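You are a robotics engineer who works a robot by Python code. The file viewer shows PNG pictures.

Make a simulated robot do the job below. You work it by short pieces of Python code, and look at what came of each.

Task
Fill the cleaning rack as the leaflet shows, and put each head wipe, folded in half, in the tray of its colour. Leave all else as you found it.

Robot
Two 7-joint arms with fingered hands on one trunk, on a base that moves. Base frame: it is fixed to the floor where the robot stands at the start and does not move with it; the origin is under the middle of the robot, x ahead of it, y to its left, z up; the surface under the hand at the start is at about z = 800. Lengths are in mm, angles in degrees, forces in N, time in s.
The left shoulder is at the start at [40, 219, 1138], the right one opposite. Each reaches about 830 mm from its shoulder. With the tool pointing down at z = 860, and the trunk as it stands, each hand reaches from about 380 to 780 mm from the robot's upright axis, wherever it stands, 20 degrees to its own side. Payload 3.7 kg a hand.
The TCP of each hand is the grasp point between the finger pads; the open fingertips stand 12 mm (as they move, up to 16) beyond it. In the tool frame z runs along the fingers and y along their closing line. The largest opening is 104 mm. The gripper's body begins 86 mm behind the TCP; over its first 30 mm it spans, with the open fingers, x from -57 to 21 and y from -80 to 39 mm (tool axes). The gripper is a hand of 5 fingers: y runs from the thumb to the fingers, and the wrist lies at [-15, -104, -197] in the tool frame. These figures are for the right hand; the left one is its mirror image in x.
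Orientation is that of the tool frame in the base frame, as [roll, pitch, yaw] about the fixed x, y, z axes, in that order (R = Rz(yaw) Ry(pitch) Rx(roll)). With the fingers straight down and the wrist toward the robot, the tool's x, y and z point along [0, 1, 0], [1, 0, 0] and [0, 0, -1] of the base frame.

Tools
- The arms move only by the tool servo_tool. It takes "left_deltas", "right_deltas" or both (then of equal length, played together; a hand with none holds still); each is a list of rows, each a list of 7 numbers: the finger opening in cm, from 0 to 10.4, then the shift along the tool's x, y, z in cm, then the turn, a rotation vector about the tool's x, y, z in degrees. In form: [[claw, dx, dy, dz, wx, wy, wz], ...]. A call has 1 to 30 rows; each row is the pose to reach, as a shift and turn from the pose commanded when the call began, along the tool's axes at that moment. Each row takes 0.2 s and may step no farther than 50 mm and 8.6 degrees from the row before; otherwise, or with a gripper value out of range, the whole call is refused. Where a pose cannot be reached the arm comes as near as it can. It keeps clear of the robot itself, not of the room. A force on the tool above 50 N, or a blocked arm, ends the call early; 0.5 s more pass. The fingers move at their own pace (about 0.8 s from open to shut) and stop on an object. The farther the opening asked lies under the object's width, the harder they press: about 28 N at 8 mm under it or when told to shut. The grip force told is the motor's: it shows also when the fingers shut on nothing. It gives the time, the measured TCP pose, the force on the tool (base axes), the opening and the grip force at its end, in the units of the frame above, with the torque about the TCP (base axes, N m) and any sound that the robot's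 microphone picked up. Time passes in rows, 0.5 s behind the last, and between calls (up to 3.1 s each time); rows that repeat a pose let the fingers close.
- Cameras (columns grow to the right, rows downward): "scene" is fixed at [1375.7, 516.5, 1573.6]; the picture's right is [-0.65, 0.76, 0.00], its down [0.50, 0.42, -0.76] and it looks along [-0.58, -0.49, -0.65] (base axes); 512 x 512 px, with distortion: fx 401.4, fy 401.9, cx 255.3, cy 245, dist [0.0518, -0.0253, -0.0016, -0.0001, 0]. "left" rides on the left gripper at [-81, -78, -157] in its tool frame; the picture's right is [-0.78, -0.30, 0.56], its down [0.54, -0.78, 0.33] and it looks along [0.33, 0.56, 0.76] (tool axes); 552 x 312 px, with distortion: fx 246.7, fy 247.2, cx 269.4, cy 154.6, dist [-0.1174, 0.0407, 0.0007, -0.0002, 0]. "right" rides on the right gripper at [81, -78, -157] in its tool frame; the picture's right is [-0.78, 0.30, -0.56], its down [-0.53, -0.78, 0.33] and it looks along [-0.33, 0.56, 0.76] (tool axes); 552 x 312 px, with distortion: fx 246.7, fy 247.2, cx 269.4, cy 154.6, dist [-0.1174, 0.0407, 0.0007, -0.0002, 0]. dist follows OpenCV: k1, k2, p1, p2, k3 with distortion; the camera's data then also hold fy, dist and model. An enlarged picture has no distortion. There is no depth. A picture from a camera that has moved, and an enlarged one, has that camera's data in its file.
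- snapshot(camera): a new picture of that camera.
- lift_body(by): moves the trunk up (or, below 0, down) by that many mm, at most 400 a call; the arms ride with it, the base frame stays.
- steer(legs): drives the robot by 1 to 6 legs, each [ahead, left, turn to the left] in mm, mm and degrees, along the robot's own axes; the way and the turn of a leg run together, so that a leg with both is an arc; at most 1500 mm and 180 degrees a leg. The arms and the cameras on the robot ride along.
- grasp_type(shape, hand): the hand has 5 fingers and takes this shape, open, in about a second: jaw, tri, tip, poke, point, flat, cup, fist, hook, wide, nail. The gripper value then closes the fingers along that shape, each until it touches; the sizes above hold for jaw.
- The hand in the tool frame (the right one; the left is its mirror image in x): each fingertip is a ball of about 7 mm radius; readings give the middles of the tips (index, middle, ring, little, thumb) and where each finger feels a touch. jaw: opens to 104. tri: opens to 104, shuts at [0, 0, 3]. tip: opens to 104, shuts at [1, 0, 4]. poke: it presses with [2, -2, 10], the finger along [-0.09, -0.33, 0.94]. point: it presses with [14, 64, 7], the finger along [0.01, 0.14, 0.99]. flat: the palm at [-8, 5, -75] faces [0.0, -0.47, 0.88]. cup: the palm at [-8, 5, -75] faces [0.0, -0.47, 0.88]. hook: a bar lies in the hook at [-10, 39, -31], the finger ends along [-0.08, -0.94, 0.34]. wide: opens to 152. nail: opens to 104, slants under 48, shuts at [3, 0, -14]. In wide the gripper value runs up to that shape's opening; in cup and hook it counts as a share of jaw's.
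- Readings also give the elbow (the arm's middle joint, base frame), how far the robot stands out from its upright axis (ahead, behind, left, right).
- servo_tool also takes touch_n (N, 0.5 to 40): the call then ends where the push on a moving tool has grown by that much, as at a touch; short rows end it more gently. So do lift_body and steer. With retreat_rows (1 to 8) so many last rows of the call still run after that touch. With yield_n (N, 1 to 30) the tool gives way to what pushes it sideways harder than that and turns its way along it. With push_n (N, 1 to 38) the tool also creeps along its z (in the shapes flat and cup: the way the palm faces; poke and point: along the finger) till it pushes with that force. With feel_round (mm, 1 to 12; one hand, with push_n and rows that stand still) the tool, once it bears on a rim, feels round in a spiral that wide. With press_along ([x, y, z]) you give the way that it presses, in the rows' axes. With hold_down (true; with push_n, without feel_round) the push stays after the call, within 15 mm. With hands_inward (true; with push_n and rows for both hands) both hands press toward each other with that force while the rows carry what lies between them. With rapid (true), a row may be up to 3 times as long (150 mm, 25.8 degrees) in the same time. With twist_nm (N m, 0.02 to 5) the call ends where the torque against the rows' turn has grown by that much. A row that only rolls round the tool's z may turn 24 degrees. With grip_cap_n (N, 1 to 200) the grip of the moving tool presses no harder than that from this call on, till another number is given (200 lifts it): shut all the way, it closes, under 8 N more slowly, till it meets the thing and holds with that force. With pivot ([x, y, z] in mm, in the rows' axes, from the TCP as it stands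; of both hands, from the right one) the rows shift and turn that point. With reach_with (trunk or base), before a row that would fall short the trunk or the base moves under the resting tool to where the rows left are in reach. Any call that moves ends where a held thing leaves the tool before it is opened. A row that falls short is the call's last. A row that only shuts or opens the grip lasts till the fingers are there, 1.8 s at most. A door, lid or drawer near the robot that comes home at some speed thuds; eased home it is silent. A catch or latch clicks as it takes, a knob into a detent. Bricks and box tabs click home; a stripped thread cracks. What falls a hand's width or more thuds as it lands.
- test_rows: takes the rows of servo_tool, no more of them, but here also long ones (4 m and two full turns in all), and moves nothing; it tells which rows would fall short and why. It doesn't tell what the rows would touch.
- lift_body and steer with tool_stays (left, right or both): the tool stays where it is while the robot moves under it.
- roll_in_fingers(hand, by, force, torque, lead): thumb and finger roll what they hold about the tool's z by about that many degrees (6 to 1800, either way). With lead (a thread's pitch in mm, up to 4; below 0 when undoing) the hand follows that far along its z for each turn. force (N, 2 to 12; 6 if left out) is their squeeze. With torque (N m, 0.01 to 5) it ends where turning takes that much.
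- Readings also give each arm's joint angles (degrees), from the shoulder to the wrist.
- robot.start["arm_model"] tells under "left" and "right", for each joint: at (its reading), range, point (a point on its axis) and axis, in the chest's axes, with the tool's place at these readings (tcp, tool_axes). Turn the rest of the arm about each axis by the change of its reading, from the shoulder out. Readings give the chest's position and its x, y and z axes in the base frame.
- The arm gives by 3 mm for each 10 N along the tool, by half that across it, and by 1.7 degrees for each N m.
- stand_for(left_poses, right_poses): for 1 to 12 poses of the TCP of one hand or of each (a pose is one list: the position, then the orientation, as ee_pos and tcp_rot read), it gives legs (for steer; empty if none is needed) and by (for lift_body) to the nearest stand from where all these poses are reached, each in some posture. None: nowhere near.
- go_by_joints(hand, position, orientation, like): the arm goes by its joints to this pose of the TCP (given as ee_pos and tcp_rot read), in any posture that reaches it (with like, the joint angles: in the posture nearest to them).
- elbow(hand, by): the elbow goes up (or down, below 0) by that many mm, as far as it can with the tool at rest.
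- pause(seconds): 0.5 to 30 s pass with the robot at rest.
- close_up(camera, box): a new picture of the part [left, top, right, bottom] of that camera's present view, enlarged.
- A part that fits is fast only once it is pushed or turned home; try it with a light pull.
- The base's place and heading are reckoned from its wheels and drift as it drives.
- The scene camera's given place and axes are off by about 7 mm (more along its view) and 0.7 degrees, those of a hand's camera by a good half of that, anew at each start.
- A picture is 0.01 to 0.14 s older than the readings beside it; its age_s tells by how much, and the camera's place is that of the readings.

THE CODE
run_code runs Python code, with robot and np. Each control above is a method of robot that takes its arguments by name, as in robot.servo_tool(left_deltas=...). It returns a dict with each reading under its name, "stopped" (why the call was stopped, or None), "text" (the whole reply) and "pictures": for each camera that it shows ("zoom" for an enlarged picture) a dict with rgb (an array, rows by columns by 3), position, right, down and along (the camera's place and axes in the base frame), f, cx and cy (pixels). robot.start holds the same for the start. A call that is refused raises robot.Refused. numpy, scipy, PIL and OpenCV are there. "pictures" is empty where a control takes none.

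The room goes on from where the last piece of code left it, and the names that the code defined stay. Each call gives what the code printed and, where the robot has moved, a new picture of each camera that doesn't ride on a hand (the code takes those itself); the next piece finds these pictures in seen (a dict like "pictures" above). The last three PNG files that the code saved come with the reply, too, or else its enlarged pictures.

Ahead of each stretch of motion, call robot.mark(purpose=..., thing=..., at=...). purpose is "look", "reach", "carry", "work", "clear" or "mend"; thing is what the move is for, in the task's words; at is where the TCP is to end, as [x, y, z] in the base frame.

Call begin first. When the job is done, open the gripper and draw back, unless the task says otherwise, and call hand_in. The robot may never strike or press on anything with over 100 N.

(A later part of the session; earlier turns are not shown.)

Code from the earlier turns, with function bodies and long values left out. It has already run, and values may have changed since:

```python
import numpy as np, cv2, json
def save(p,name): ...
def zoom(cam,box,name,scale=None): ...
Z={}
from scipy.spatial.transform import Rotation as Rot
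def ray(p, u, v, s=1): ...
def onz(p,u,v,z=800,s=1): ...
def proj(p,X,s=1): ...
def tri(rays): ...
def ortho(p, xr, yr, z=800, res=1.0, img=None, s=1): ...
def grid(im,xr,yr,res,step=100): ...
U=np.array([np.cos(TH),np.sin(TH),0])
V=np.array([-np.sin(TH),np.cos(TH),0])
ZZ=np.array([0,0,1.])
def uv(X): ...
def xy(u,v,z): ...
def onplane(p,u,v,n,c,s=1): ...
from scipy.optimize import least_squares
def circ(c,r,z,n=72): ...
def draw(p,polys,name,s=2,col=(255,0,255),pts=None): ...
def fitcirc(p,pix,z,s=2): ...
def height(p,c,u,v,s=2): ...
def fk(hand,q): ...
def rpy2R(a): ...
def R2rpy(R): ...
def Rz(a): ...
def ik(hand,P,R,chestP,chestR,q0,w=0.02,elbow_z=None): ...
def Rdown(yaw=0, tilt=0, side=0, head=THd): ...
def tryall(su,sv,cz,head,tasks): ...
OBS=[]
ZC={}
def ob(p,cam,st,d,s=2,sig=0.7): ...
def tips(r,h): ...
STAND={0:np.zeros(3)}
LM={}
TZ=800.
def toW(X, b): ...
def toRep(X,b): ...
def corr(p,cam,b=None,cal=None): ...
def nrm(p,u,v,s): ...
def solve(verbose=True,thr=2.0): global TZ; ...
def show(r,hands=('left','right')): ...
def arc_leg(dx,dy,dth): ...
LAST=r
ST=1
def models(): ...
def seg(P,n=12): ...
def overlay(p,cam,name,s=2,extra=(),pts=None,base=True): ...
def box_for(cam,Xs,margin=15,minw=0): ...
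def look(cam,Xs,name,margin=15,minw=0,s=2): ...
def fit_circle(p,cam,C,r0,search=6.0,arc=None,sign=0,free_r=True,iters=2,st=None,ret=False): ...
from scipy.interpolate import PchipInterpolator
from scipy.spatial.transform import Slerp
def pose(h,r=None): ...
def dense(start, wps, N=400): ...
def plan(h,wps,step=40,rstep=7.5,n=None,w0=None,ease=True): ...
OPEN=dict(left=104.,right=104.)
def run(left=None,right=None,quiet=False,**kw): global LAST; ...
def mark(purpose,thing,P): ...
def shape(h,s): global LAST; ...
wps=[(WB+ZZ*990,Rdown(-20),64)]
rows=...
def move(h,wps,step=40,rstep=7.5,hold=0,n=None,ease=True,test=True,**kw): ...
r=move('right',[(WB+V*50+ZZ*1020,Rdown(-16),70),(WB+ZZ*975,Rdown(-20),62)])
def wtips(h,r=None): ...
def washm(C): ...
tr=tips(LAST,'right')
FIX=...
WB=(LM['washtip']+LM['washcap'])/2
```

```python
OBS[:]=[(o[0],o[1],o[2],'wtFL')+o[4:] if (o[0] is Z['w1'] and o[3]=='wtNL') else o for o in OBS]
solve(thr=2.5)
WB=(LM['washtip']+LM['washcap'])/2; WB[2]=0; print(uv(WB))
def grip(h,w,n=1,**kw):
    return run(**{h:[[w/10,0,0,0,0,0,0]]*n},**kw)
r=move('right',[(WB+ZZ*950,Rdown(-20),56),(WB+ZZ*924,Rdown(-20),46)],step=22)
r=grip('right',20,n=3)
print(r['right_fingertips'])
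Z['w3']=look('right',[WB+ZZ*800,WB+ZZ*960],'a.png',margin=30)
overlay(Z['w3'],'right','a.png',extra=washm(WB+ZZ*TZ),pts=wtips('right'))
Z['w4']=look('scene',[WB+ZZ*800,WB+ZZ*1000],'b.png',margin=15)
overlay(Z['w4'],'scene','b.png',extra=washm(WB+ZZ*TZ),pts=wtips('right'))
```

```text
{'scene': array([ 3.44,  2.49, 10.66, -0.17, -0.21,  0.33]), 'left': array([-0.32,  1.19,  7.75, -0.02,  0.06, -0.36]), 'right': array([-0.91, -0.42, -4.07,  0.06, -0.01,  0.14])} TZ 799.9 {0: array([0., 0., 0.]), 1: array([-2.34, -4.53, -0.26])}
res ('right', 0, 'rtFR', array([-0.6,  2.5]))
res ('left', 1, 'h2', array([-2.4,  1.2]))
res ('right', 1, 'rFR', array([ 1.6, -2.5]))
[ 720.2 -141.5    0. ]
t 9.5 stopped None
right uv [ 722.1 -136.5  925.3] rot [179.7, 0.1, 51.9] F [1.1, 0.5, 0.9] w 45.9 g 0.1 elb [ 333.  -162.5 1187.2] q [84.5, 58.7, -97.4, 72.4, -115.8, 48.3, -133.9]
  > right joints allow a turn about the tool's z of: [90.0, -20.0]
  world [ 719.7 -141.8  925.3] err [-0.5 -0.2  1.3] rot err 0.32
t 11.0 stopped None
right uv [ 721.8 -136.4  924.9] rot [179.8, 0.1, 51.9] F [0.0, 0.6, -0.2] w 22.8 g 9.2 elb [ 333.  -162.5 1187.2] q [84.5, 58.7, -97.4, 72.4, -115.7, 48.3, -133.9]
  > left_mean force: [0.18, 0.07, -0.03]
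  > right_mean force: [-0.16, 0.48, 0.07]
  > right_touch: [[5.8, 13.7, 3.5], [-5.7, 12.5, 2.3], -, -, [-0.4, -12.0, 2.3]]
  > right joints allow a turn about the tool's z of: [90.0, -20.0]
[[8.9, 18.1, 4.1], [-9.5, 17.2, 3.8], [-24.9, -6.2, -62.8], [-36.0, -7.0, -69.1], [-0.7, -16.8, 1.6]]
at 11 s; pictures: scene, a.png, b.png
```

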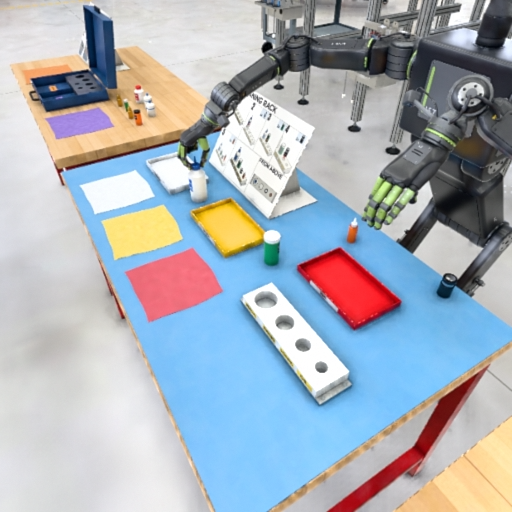

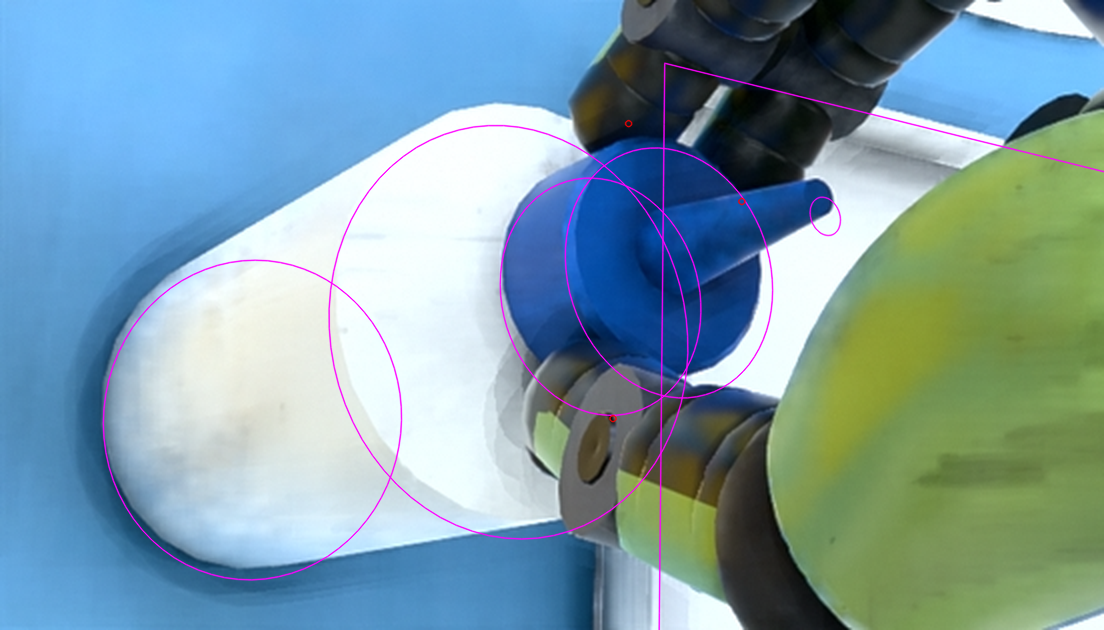

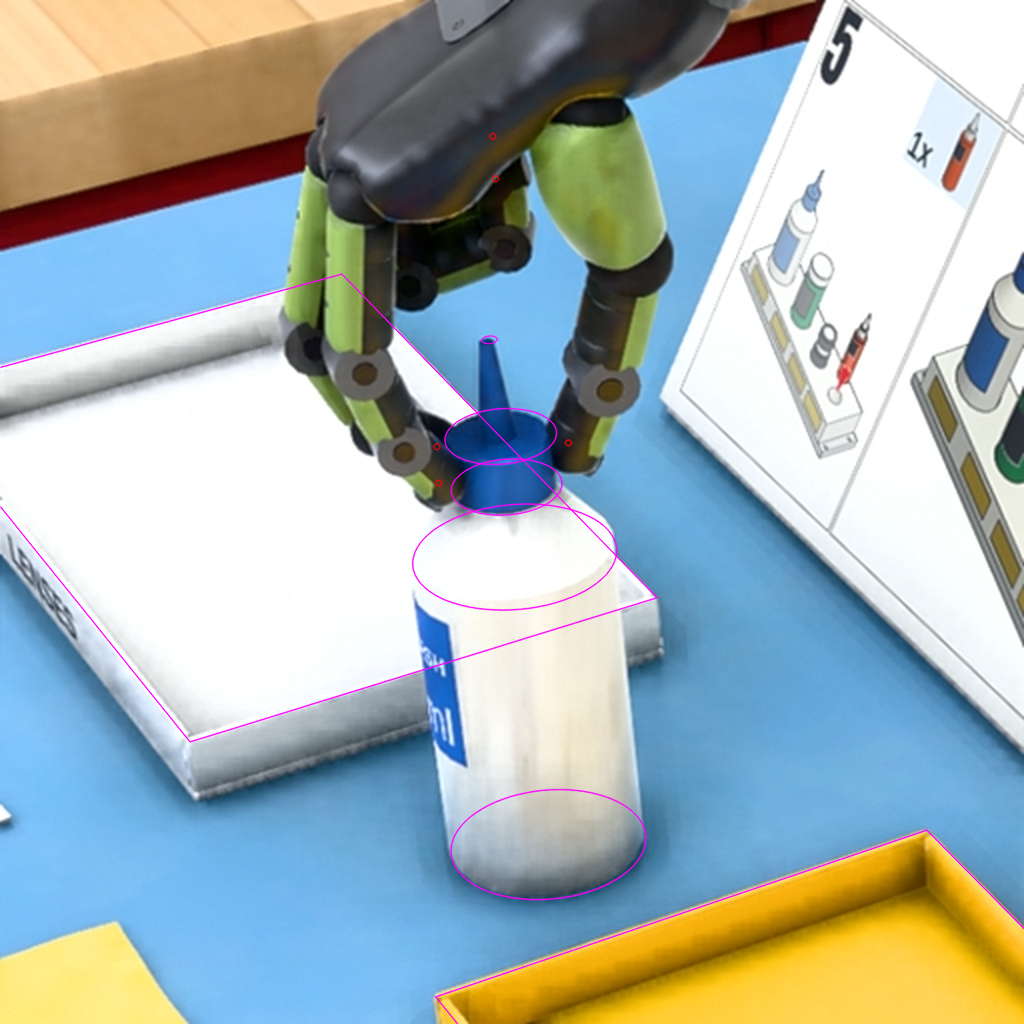

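```python
H1=LM['h1'].copy(); H1[2]=0
mark('carry','wash bottle',H1+ZZ*930)
r=grip('right',15,n=1)
P,R=pose('right'); GZ=P[2]-TZ; print('grip height',GZ)
yw=15
r=move('right',[(WB+ZZ*965,Rdown(-20),15),(xy(750,-60,1000),Rdown(-14),15),(xy(786,280,1000),Rdown(yw-4),15),(H1+ZZ*(834+GZ+9),Rdown(yw),15)],step=38,hold=1)
def held(h,off): 
    P,R=pose(h); return P+R@np.array(off,float)
B=held('right',[0,1.5,GZ])
Z['i1']=look('scene',[H1+ZZ*800,H1+ZZ*900],'a.png',margin=22)
overlay(Z['i1'],'scene','a.png',extra=washm(B))
Z['i2']=look('left',[H1+ZZ*800,H1+ZZ*900],'b.png',margin=22)
overlay(Z['i2'],'left','b.png',extra=washm(B))
Z['i3']=look('right',[H1+ZZ*800,H1+ZZ*990],'c.png',margin=35)
overlay(Z['i3'],'right','c.png',extra=washm(B))
```

```text
t 11.7 stopped None
right uv [ 722.2 -136.4  925.2] rot [179.7, 0.1, 51.9] F [0.0, -0.7, 0.1] w 19.0 g 23.0 elb [ 333.  -162.5 1187.2] q [84.5, 58.7, -97.4, 72.4, -115.8, 48.3, -133.9]
  > left_mean force: [0.12, -0.08, 0.12]
  > right_mean force: [0.25, 0.16, 0.22]
  > right_touch: [[6.5, 14.6, 4.7], [-5.8, 13.4, 5.3], -, -, [-0.3, -11.7, 2.4]]
  > right joints allow a turn about the tool's z of: [90.0, -20.0]
grip height 125.31993264858704
t 16.4 stopped None
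right uv [785.8 385.6 970.3] rot [-179.9, -0.4, 87.2] F [0.4, 0.2, -3.0] w 19.9 g 17.5 elb [ 464.3  146.1 1190.8] q [87.7, -4.7, -94.1, 41.2, -110.2, 54.4, -141.9]
  > right_touch: [[5.7, 12.6, 3.7], [-6.9, 13.3, 4.2], -, -, [0.2, -12.2, 3.4]]
  > right joints allow a turn about the tool's z of: [30.0, -10.0]
  world [785.7 380.  970.3] err [-0.8  1.5  2. ] rot err 0.48
at 16 s; pictures: scene, a.png, b.png, c.png
```

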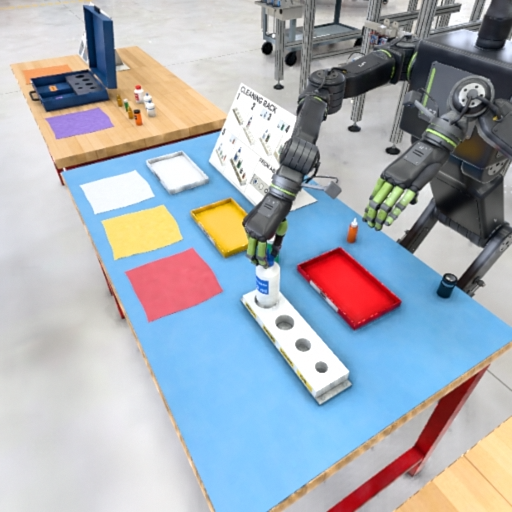

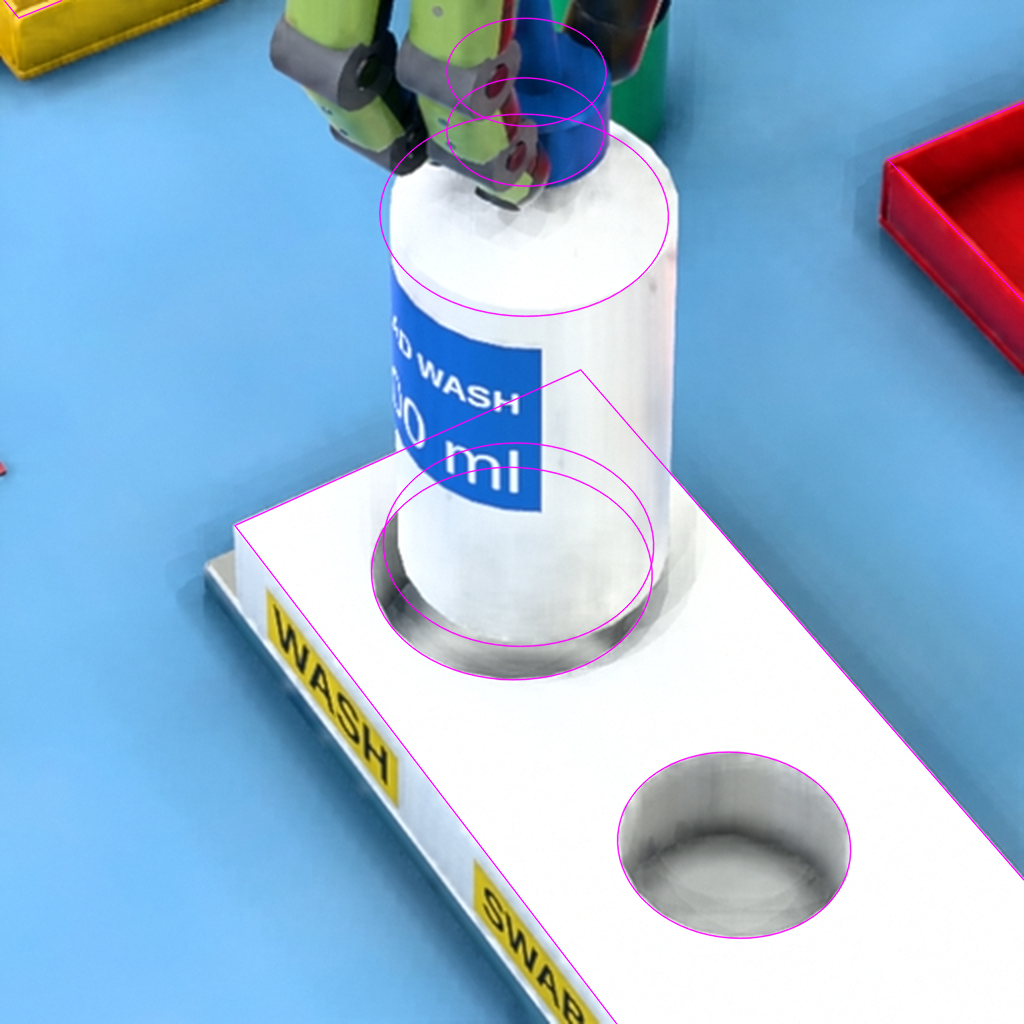

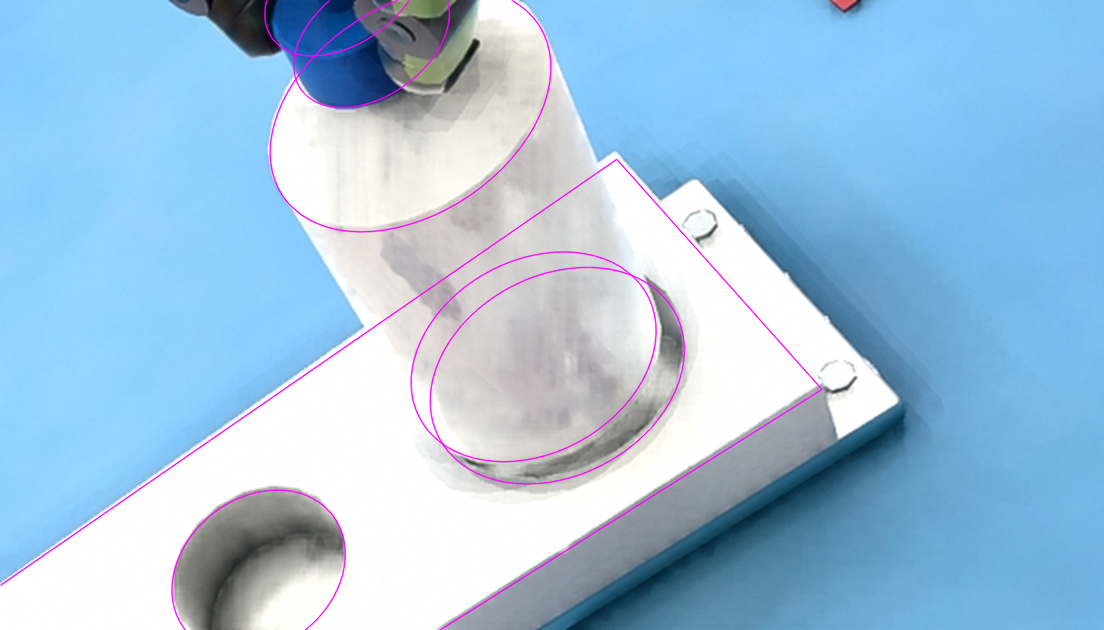

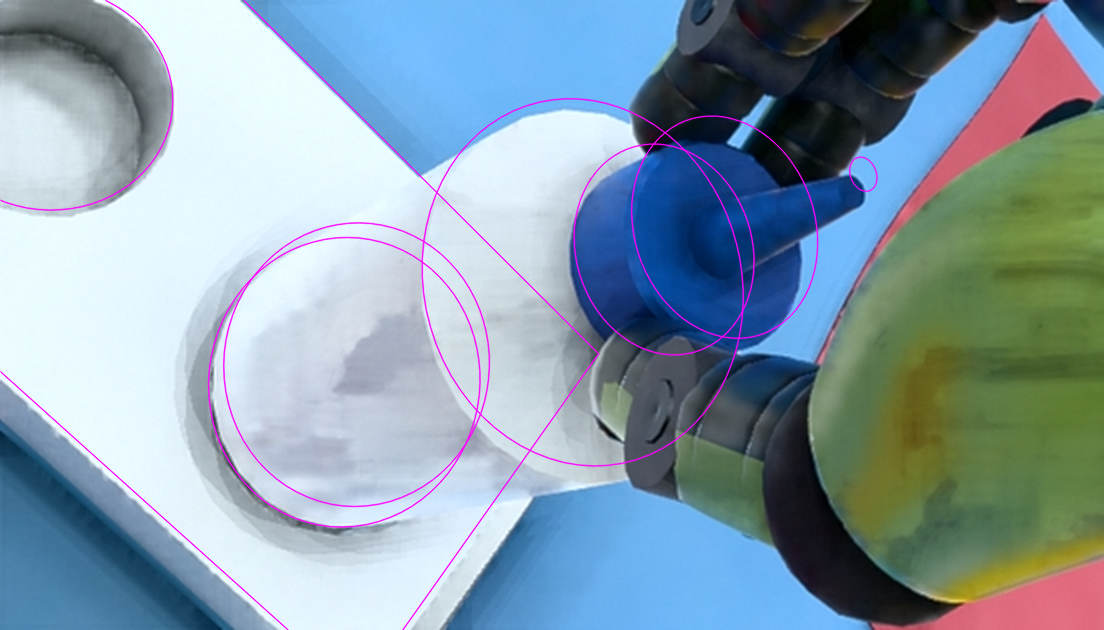

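```python
def rimfit(p,cam,pix,z,r_,s=2):
    q=corr(p,cam,STAND[ST]); P=np.array([onz(q,*w,z=z,s=s) for w in pix])
    s_=least_squares(lambda a:np.hypot(P[:,0]-a[0],P[:,1]-a[1])-r_,P[:,:2].mean(0)*0+GUESS[:2]); return np.array([*s_.x,z]),np.abs(s_.fun).max()
GUESS=H1.copy()
zb=B[2]; zr=LM['h1'][2]; print(uv(B),zr)
offs={}
for nm,cam in (('i1','scene'),('i2','left'),('i3','right')):
    C,r_,inl,w=fit_circle(Z[nm],cam,LM['h2'],22,search=3,sign=1,free_r=False); offs[nm]=C-LM['h2']; print(nm,'h2 off',uv(offs[nm]),inl)
for dz in (0,-2):
  for nm,cam,pix in (('i1','scene',[(398,545),(408,581),(440,615),(480,636),(590,637),(630,614),(660,582)]),('i2','left',[(645,275),(660,310),(660,345),(640,395),(590,440),(530,463),(470,460)]),('i3','right',[(222,325),(213,385),(226,450),(270,503),(330,523),(370,522)])):
    C,e=rimfit(Z[nm],cam,pix,zb+dz,26.8); print(dz,nm,uv(C-offs[nm]-LM['h1']),round(e,1))
```

```text
[786.7 381.2 845. ] 833.7096302582939
i1 h2 off [-0.1  0.   0. ] 0.9861111111111112
i2 h2 off [ 1.  -0.5  0. ] 0.9615384615384616
i3 h2 off [-0.7 -1.2  0. ] 1.0
0 i1 [-2.2  4.2 11.3] 0.3
0 i2 [-2.5  2.2 11.3] 1.3
0 i3 [-3.1  3.3 11.3] 0.3
-2 i1 [-3.1  2.8  9.3] 0.4
-2 i2 [-1.2  2.   9.3] 1.4
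-2 i3 [-2.7  3.   9.3] 0.3
at 16 s; pictures: none, as the robot has not moved
```

```python
def rel(h,ds,w=None):
    P,R=pose(h); w=OPEN[h] if w is None else w
    return [[w/10]+[float(a) for a in R.T@np.array(d)/10]+[0,0,0] for d in ds]
c=xy(2.6,-3.0,0)
ds=[c*0.8-ZZ*1.5,c-ZZ*4]+[c-ZZ*z for z in np.arange(8,45,4.5)]
r=run(right=rel('right',ds),touch_n=4)
P,R=pose('right'); print(uv(P),'bottom z',P[2]-GZ)
Z['i1']=look('scene',[H1+ZZ*800,H1+ZZ*950],'a.png',margin=22)
```

```text
t 19.1 stopped stopped in row 11 (right hand): the force on the tool changed by as much as was asked; the commanded pose now lies on the row's line, as far along as the tool got
right uv [786.8 382.4 933.8] rot [-179.9, -0.4, 87.2] F [-1.4, 0.9, -0.2] w 20.0 g 16.9 elb [ 465.6  151.  1171.8] q [84.3, -5.7, -95.2, 38.0, -111.1, 50.8, -142.8]
  > right_touch: [[6.3, 13.0, 4.3], [-6.8, 12.9, 4.1], -, -, [-0.2, -12.0, 2.5]]
  > right joints allow a turn about the tool's z of: [30.0, -10.0]
  > stopped in row 11 (right hand): the force on the tool changed by as much as was asked; the commanded pose now lies on the row's line, as far along as the tool got
[786.7 376.8 933.8] bottom z 808.4800673514129
at 19 s; pictures: scene, a.png
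```

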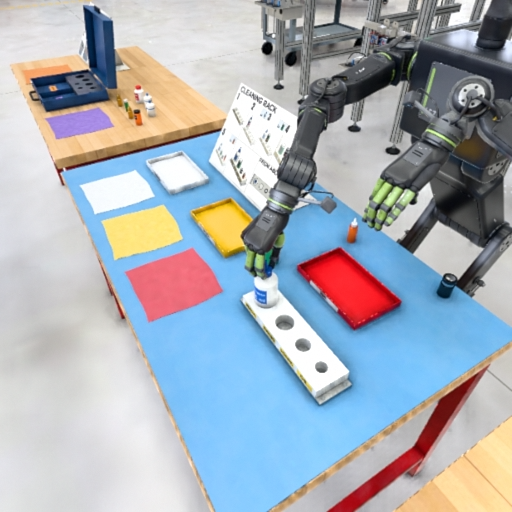

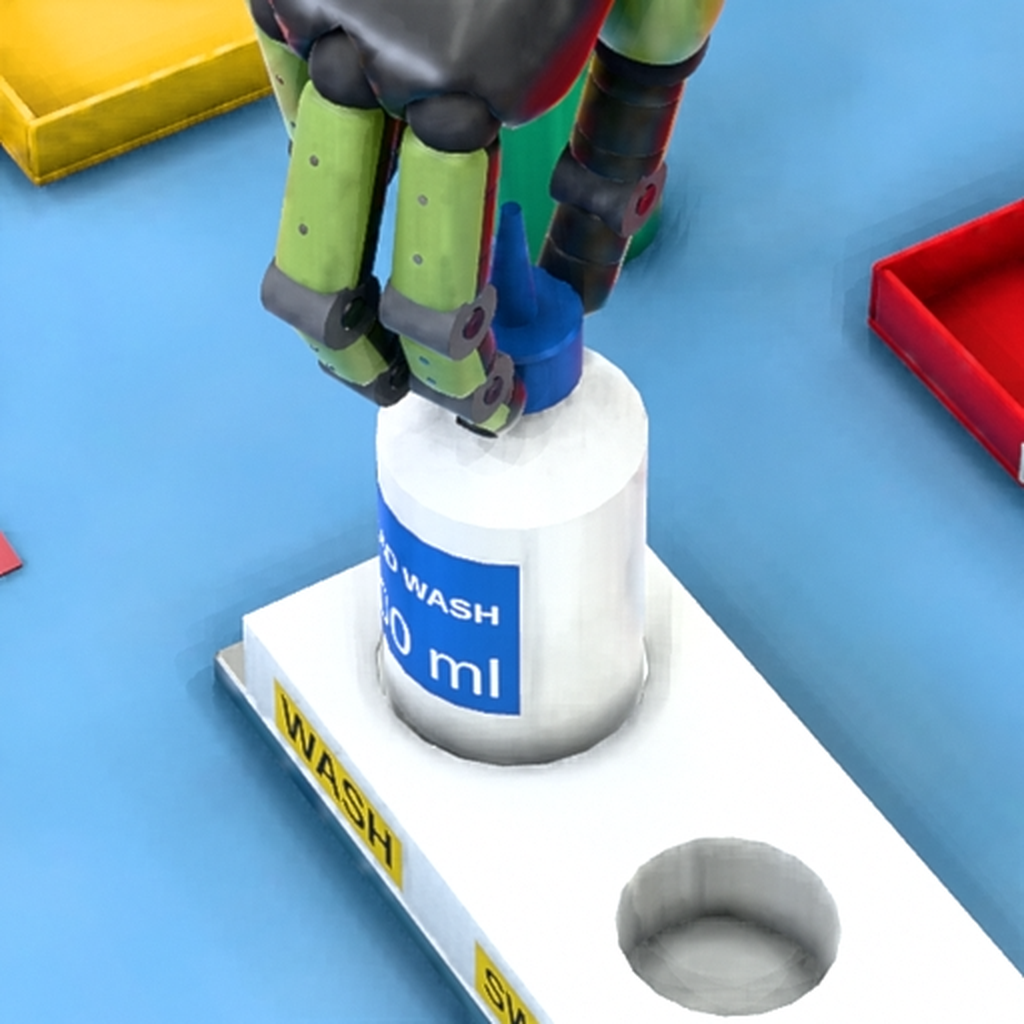

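```python
def move2(wl,wr,step=40,delay_l=0,delay_r=0,hold=0,**kw):
    a=plan('left',wl,step); b=plan('right',wr,step)
    a=[[OPEN['left']/10,0,0,0,0,0,0]]*delay_l+a; b=[[OPEN['right']/10,0,0,0,0,0,0]]*delay_r+b
    n=max(len(a),len(b))+hold; a+=[a[-1]]*(n-len(a)); b+=[b[-1]]*(n-len(b))
    t=robot.test_rows(left_deltas=a,right_deltas=b)['text']
    if not t.startswith('every row is in reach'): print('TEST:',t); return None
    r=run(left=a,right=b,**kw)
    for h,w in (('left',wl),('right',wr)): P,R=pose(h); print('  world',h,uv(P),'err',uv(P-w[-1][0]))
    return r
mark('clear','wash bottle',xy(680,40,1085))
r=grip('right',48,n=2)
P,R=pose('right')
r=move('right',[(P+ZZ*45,R,56),(P+ZZ*85-V*40-U*10,Rdown(12),66),(xy(720,170,1070),Rdown(5),70),(xy(680,40,1085),Rdown(0),70)])
SW=LM['swab'].copy(); SW[2]=0; print(uv(SW))
mark('reach','swab tub',SW+ZZ*878)
shape('left','tri')
r=move('left',[(xy(640,300,990),Rdown(-14),80),(SW+ZZ*925,Rdown(-20),70)])
def swabm(C): 
    C=np.array(C); return [circ(C,21,C[2]),circ(C,22,C[2]+81),circ(C,22,C[2]+92)]
Z['s1']=look('left',[SW+ZZ*800,SW+ZZ*940],'a.png',margin=45)
overlay(Z['s1'],'left','a.png',extra=swabm(SW+ZZ*TZ),pts=wtips('left'))
Z['s2']=look('scene',[SW+ZZ*800,SW+ZZ*970],'b.png',margin=15)
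overlay(Z['s2'],'scene','b.png',extra=swabm(SW+ZZ*TZ),pts=wtips('left'))
```

```text
t 20.8 stopped None
right uv [786.9 382.2 933.4] rot [-179.9, -0.4, 87.2] F [-0.6, -0.7, -0.3] w 48.5 g 0.0 elb [ 465.6  151.  1171.8] q [84.2, -5.7, -95.2, 38.0, -111.2, 50.7, -142.8]
  > left_mean force: [-0.08, 0.11, 0.0]
  > right_mean force: [-0.03, -0.17, 0.07]
  > right joints allow a turn about the tool's z of: [30.0, -10.0]
t 24.5 stopped None
right uv [ 681.2   46.1 1085.6] rot [179.9, 0.5, 72.0] F [-0.7, -0.4, -0.7] w 69.2 g 0.0 elb [ 344.  -145.3 1244.7] q [102.4, 55.0, -92.1, 97.4, -107.9, 69.9, -134.9]
  > right joints allow a turn about the tool's z of: [130.0, -20.0]
  world [ 679.6   41.  1085.6] err [-0.4  1.   0.6] rot err 0.51
[681.5 242.3   0. ]
left tri 101.9 [[-9.1, 57.7, 2.9], [9.1, 58.8, 4.4], [25.3, -6.9, -52.5], [36.5, -9.6, -57.3], [-0.4, -59.3, 1.6]]
t 28.7 stopped None
left uv [680.4 247.  926. ] rot [-179.9, -0.2, 52.1] F [-1.1, 0.4, -0.3] w 71.3 g 0.1 elb [ 452.4  559.8 1106.3] q [70.8, 7.6, -77.0, 78.0, 40.9, -71.1, 51.1]
  > left joints allow a turn about the tool's z of: [80.0, -80.0]
  world [679.8 241.9 926. ] err [-1.7 -0.3  1. ] rot err 0.27
at 29 s; pictures: scene, a.png, b.png
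```

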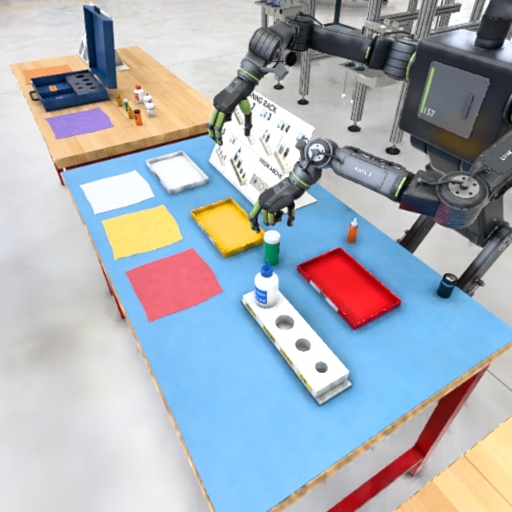

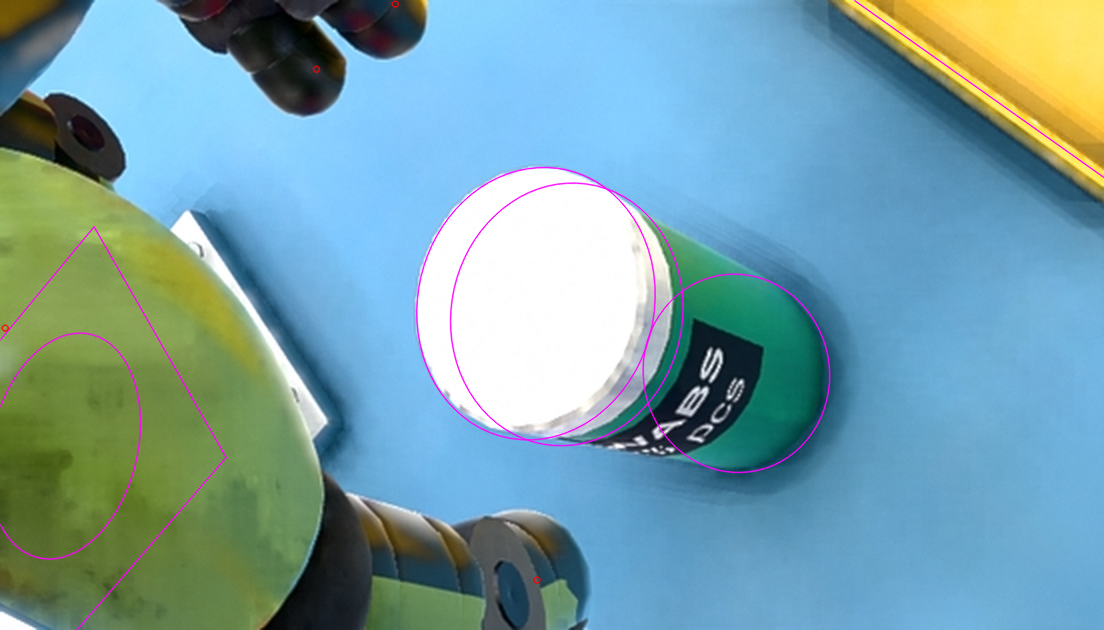

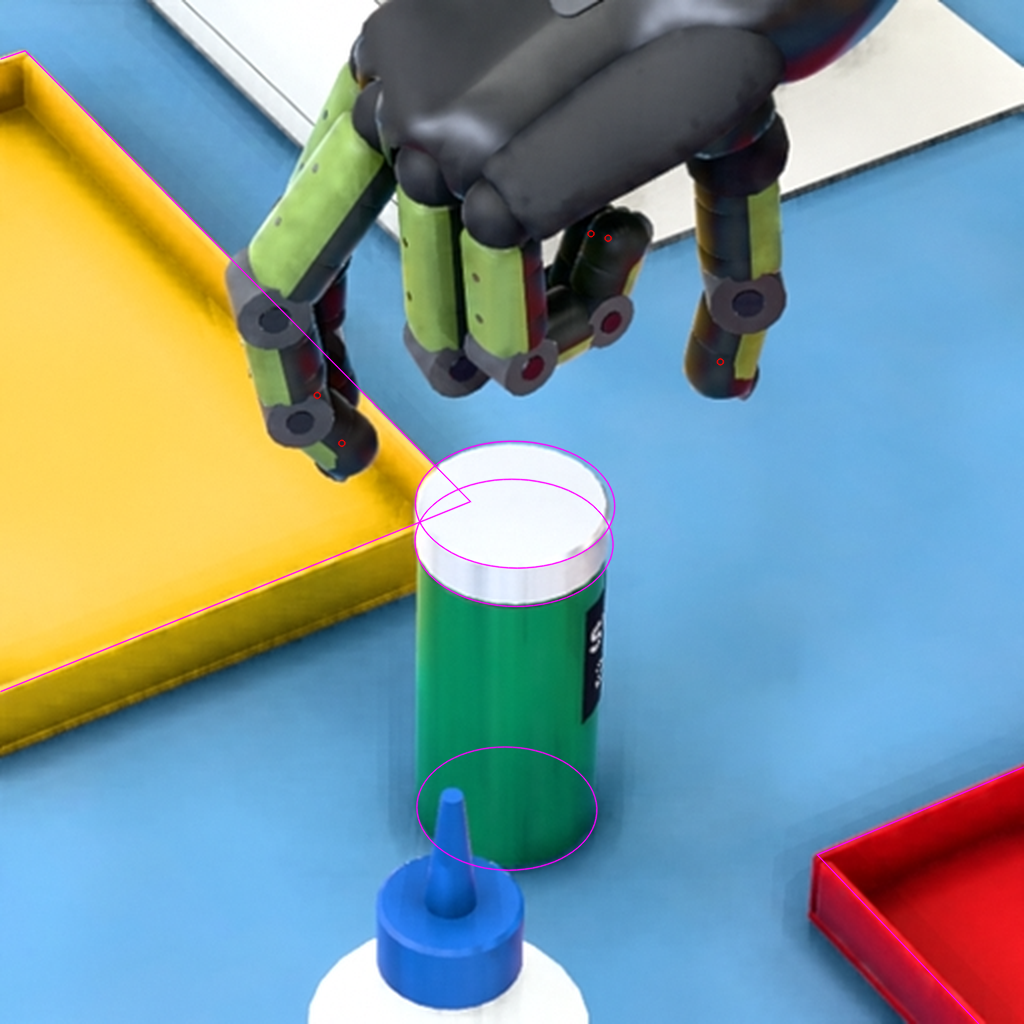

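```python
tl=tips(LAST,'left')
FIX+= [(Z['s1'],'left',1,tl[0],383,13,2,1.0),(Z['s1'],'left',1,tl[1],303,71,2,1.0),(Z['s2'],'scene',1,tl[1],346,443,2,1.5),(Z['s2'],'scene',1,tl[4],720,366,2,1.5)]
ob(Z['s1'],'left',1,dict(swab=(530,299)),sig=0.5); ob(Z['s2'],'scene',1,dict(swab=(512,504)),sig=0.5)
solve(thr=2.5)
SW=LM['swab'].copy(); SW[2]=0; print(uv(SW))
Rg=Rdown(-20); c=-Rg[:,1]*0.8
r=move('left',[(SW+c+ZZ*900,Rg,64),(SW+c+ZZ*881,Rg,56)],step=22)
r=grip('left',31,n=3); print(r['left_fingertips'])
Z['s3']=look('scene',[SW+ZZ*800,SW+ZZ*950],'b.png',margin=15)
overlay(Z['s3'],'scene','b.png',extra=swabm(SW+ZZ*TZ),pts=wtips('left'))
```

```text
{'scene': array([ 2.76,  2.16, 11.84, -0.17, -0.19,  0.34]), 'left': array([ 1.12,  0.35,  7.75, -0.08,  0.02, -0.34]), 'right': array([-0.95, -0.31, -3.42,  0.01,  0.01,  0.11])} TZ 799.6 {0: array([0., 0., 0.]), 1: array([-2.31, -4.5 , -0.27])}
res ('right', 0, 'rtFR', array([-0.5,  2.4]))
res ('left', 1, 'h2', array([-2.4,  1.3]))
res ('right', 1, 'rFR', array([ 1.7, -2.5]))
[681.3 241.2   0. ]
t 29.8 stopped None
left uv [682.  245.9 880.7] rot [180.0, 0.3, 52.1] F [0.3, -0.1, 1.0] w 55.9 g 0.1 elb [ 443.2  555.5 1082.3] q [66.3, 7.0, -78.4, 74.6, 37.2, -65.8, 51.2]
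  > left joints allow a turn about the tool's z of: [80.0, -70.0]
  world [681.3 240.8 880.7] err [ 0.7 -0.6 -0.3] rot err 0.33
t 31.3 stopped None
left uv [681.6 246.2 881. ] rot [179.9, 0.3, 52.1] F [0.3, 0.2, 0.3] w 34.0 g 9.3 elb [ 445.9  553.8 1081.6] q [66.3, 7.1, -78.4, 74.8, 37.0, -65.9, 51.4]
  > left_mean force: [-0.18, -0.04, 0.03]
  > left_touch: [[-7.9, 20.4, 4.5], [7.4, 20.2, 2.4], -, -, [-0.8, -18.6, 1.6]]
  > right_mean force: [-0.04, -0.04, 0.0]
  > left joints allow a turn about the tool's z of: [80.0, -70.0]
[[-9.4, 24.8, 4.1], [8.8, 23.9, 3.9], [24.8, -7.2, -62.9], [35.9, -8.1, -69.1], [-0.1, -23.4, 3.7]]
at 31 s; pictures: scene, b.png
```

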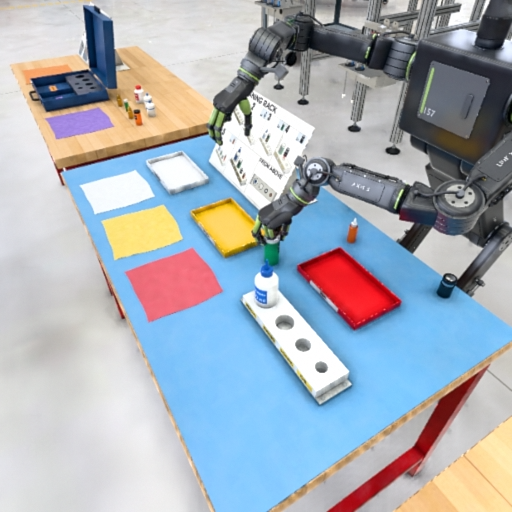

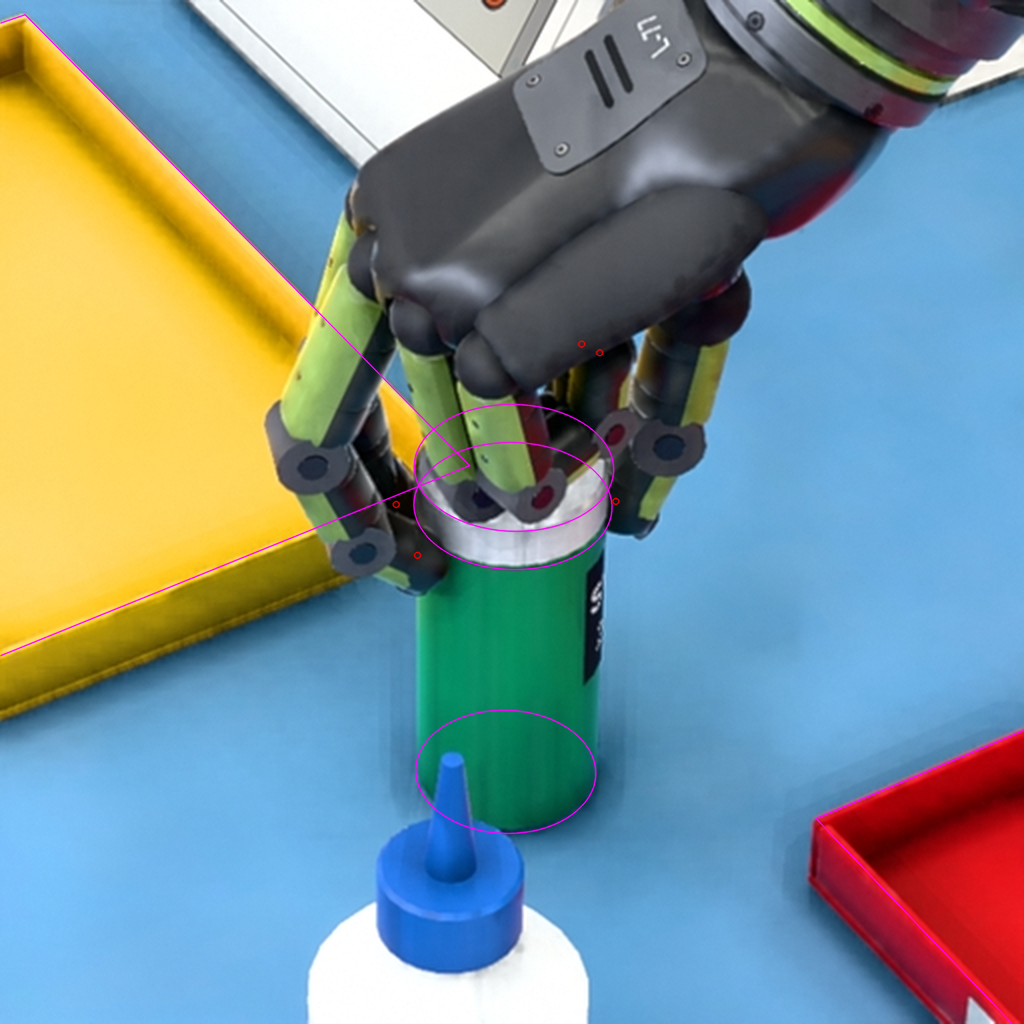

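```python
H2=LM['h2'].copy(); H2[2]=0
P,R=pose('left'); GZ=P[2]-TZ; OFF=R.T@(SW+ZZ*TZ-P); print(OFF)
mark('carry','swab tub',H2+ZZ*888)
Rp=Rdown(-5); T=H2+ZZ*(834+8)-Rp@OFF
OPEN['left']=28
r=move('left',[(P+ZZ*35-U*3,R,28),(xy(650,320,935),Rdown(-14),28),(xy(665,440,935),Rdown(-7),28),(xy(740,459,932),Rp,28),(T,Rp,28)],step=36,hold=1)
B=held('left',OFF); print(uv(B-LM['h2']))
Z['i1']=look('scene',[H2+ZZ*800,H2+ZZ*900],'a.png',margin=22)
overlay(Z['i1'],'scene','a.png',extra=swabm(B))
Z['i2']=look('left',[H2+ZZ*800,H2+ZZ*930],'b.png',margin=35)
overlay(Z['i2'],'left','b.png',extra=swabm(B))
```

```text
[ 0.6  0.2 81.4]
t 34.4 stopped None
left uv [788.3 460.9 923.4] rot [179.8, -0.1, 66.8] F [0.0, 0.2, -1.1] w 32.8 g 17.8 elb [ 436.7  652.3 1116.5] q [72.0, 24.1, -71.8, 64.7, 48.7, -61.6, 37.9]
  > left_touch: [[-7.4, 19.9, 4.4], [7.6, 18.7, 3.9], -, -, [-0.9, -19.8, 1.9]]
  > left joints allow a turn about the tool's z of: [60.0, -70.0]
  world [788.7 455.4 923.4] err [ 2.1 -1.8 -0. ] rot err 0.28
[ 2.4 -1.7  8.7]
at 34 s; pictures: scene, a.png, b.png
```

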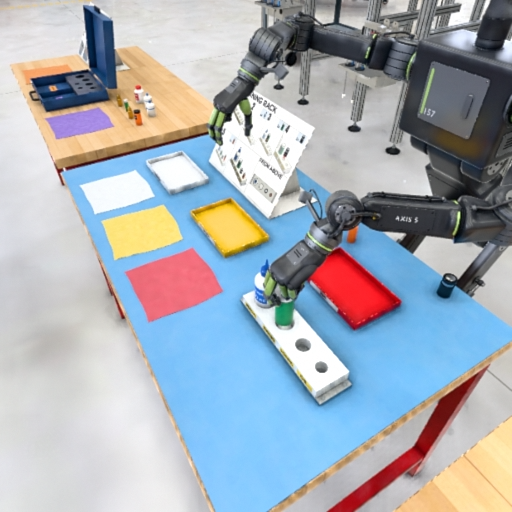

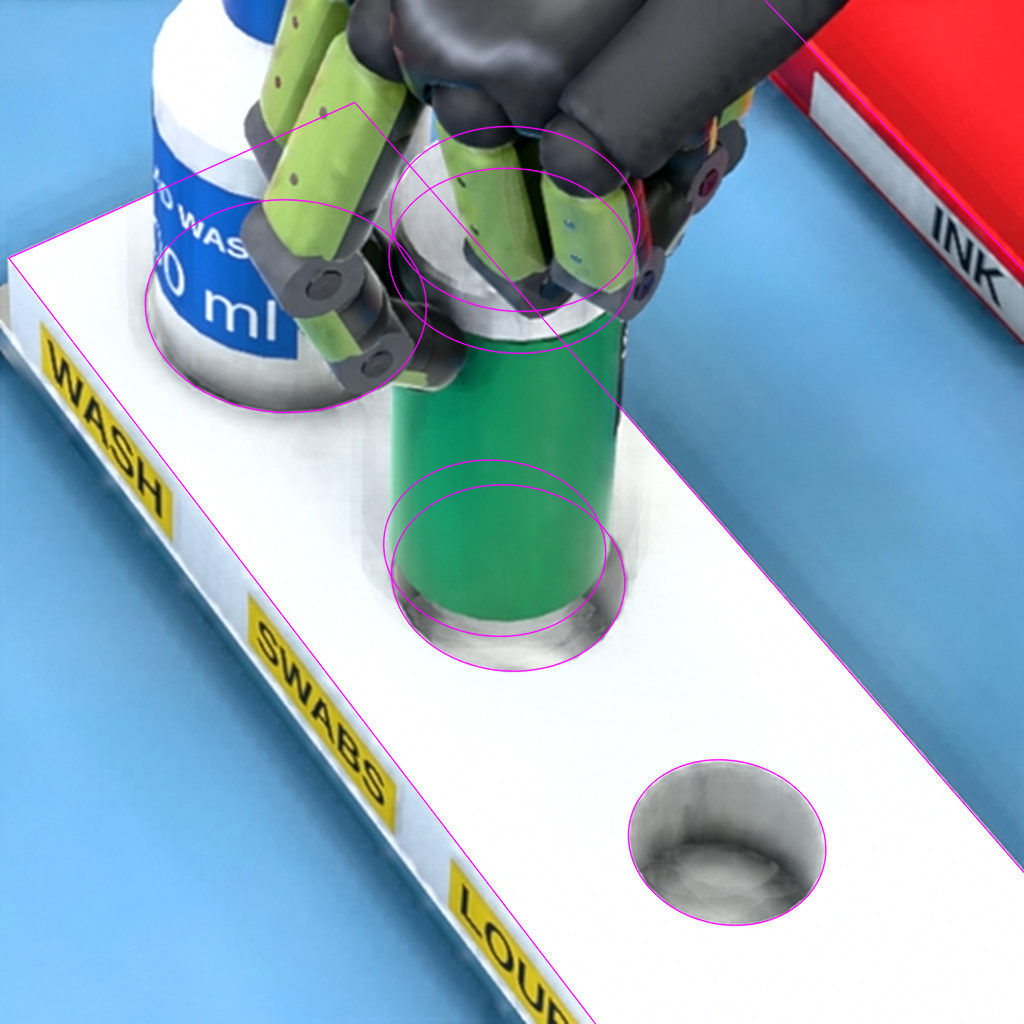

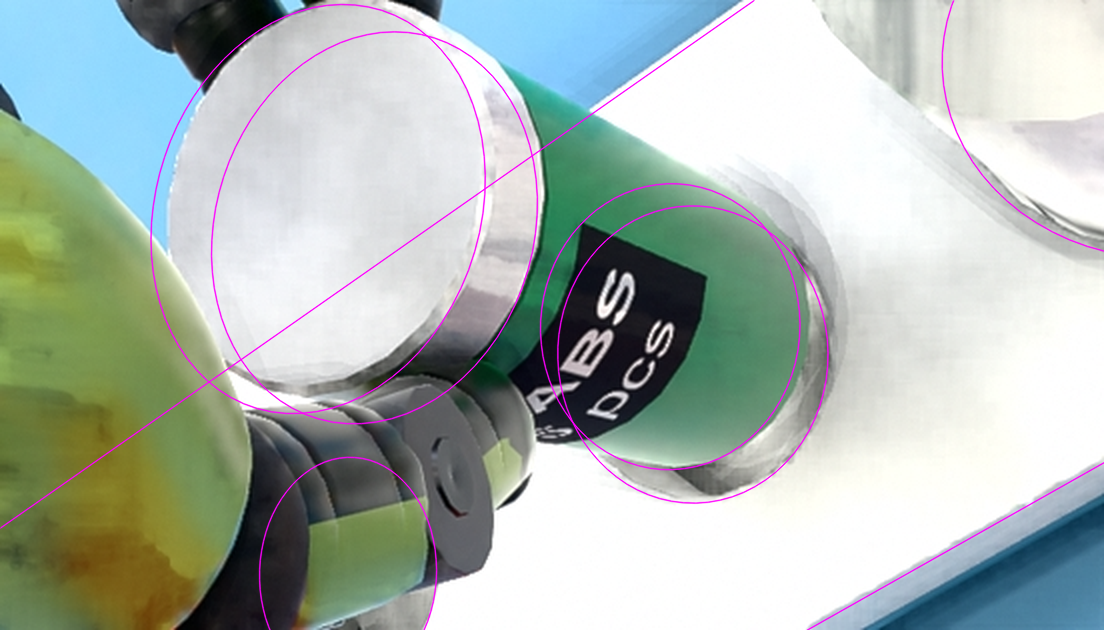

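```python
def foot(views,hole,rh,rb,z0):
    # views: (pic,cam,footpix,holepix or None)
    global GUESS
    GUESS=LM[hole].copy(); offs=[]
    for p,cam,fp,hp in views:
        if hp is None: offs.append(np.zeros(3))
        else:
            C,e=rimfit(p,cam,hp,LM[hole][2],rh); offs.append(C-LM[hole]); print(cam,'hole off',uv(offs[-1]),round(e,1))
    def f(x):
        res=[]
        for (p,cam,fp,hp),o in zip(views,offs):
            q=corr(p,cam,STAND[ST]); P=np.array([onz(q,*w,z=x[2],s=2) for w in fp])-o
            res+=list(np.hypot(P[:,0]-x[0],P[:,1]-x[1])-x[3])
        return np.array(res+[(x[2]-z0)/5,(x[3]-rb)/0.5])
    s=least_squares(f,[*LM[hole][:2],z0,rb]); print('foot - hole',uv(s.x[:3]-LM[hole]),'r',round(s.x[3],1),'max res',np.abs(s.fun).max().round(1))
    return s.x[:3]-LM[hole]
d=foot([(Z['i1'],'scene',[(393,540),(402,575),(430,603),(470,618),(510,621),(555,613),(590,590),(608,560)],None),
 (Z['i2'],'left',[(790,250),(806,295),(807,340),(795,385),(765,430),(720,460),(670,466)],[(800,252),(828,310),(829,380),(800,445),(740,490),(690,497),(620,470)])],'h2',22,20.6,B[2])
print(uv(B-LM['h2']))
```

```text
left hole off [ 0.1 -1.2  0. ] 0.2
foot - hole [ 0.9 -2.3 10.3] r 20.6 max res 0.5
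[ 2.4 -1.7  8.7]
at 34 s; pictures: none, as the robot has not moved
```

```python
def insert(h,d,depth=26,touch=3):
    c=-np.array([d[0],d[1],0]); tot=d[2]+depth+4
    ds=[c*0.8-ZZ*1.5,c-ZZ*4]+[c-ZZ*z for z in np.arange(8,tot+3,4.5)]
    P0,_=pose(h); r=run(**{h:rel(h,ds)},touch_n=touch); P,R=pose(h); print('went',uv(P-P0),'depth in hole',round(P0[2]-P[2]-d[2],1)); return r
r=insert('left',d)
Z['i1']=look('scene',[H2+ZZ*800,H2+ZZ*950],'a.png',margin=22)
```

```text
t 37.1 stopped stopped in row 10 (left hand): the force on the tool changed by as much as was asked; the commanded pose now lies on the row's line, as far along as the tool got
left uv [786.1 464.2 888.6] rot [179.8, -0.1, 66.8] F [-0.2, -0.8, 0.6] w 32.9 g 17.6 elb [ 435.3  646.3 1102.4] q [68.7, 23.7, -72.0, 62.8, 46.7, -57.8, 38.0]
  > left_touch: [[-8.3, 19.5, 4.0], [8.1, 19.1, 4.4], -, -, [-0.4, -19.8, 2.2]]
  > left joints allow a turn about the tool's z of: [50.0, -70.0]
  > stopped in row 10 (left hand): the force on the tool changed by as much as was asked; the commanded pose now lies on the row's line, as far along as the tool got
went [ -2.2   3.3 -34.8] depth in hole 24.5
at 37 s; pictures: scene, a.png
```

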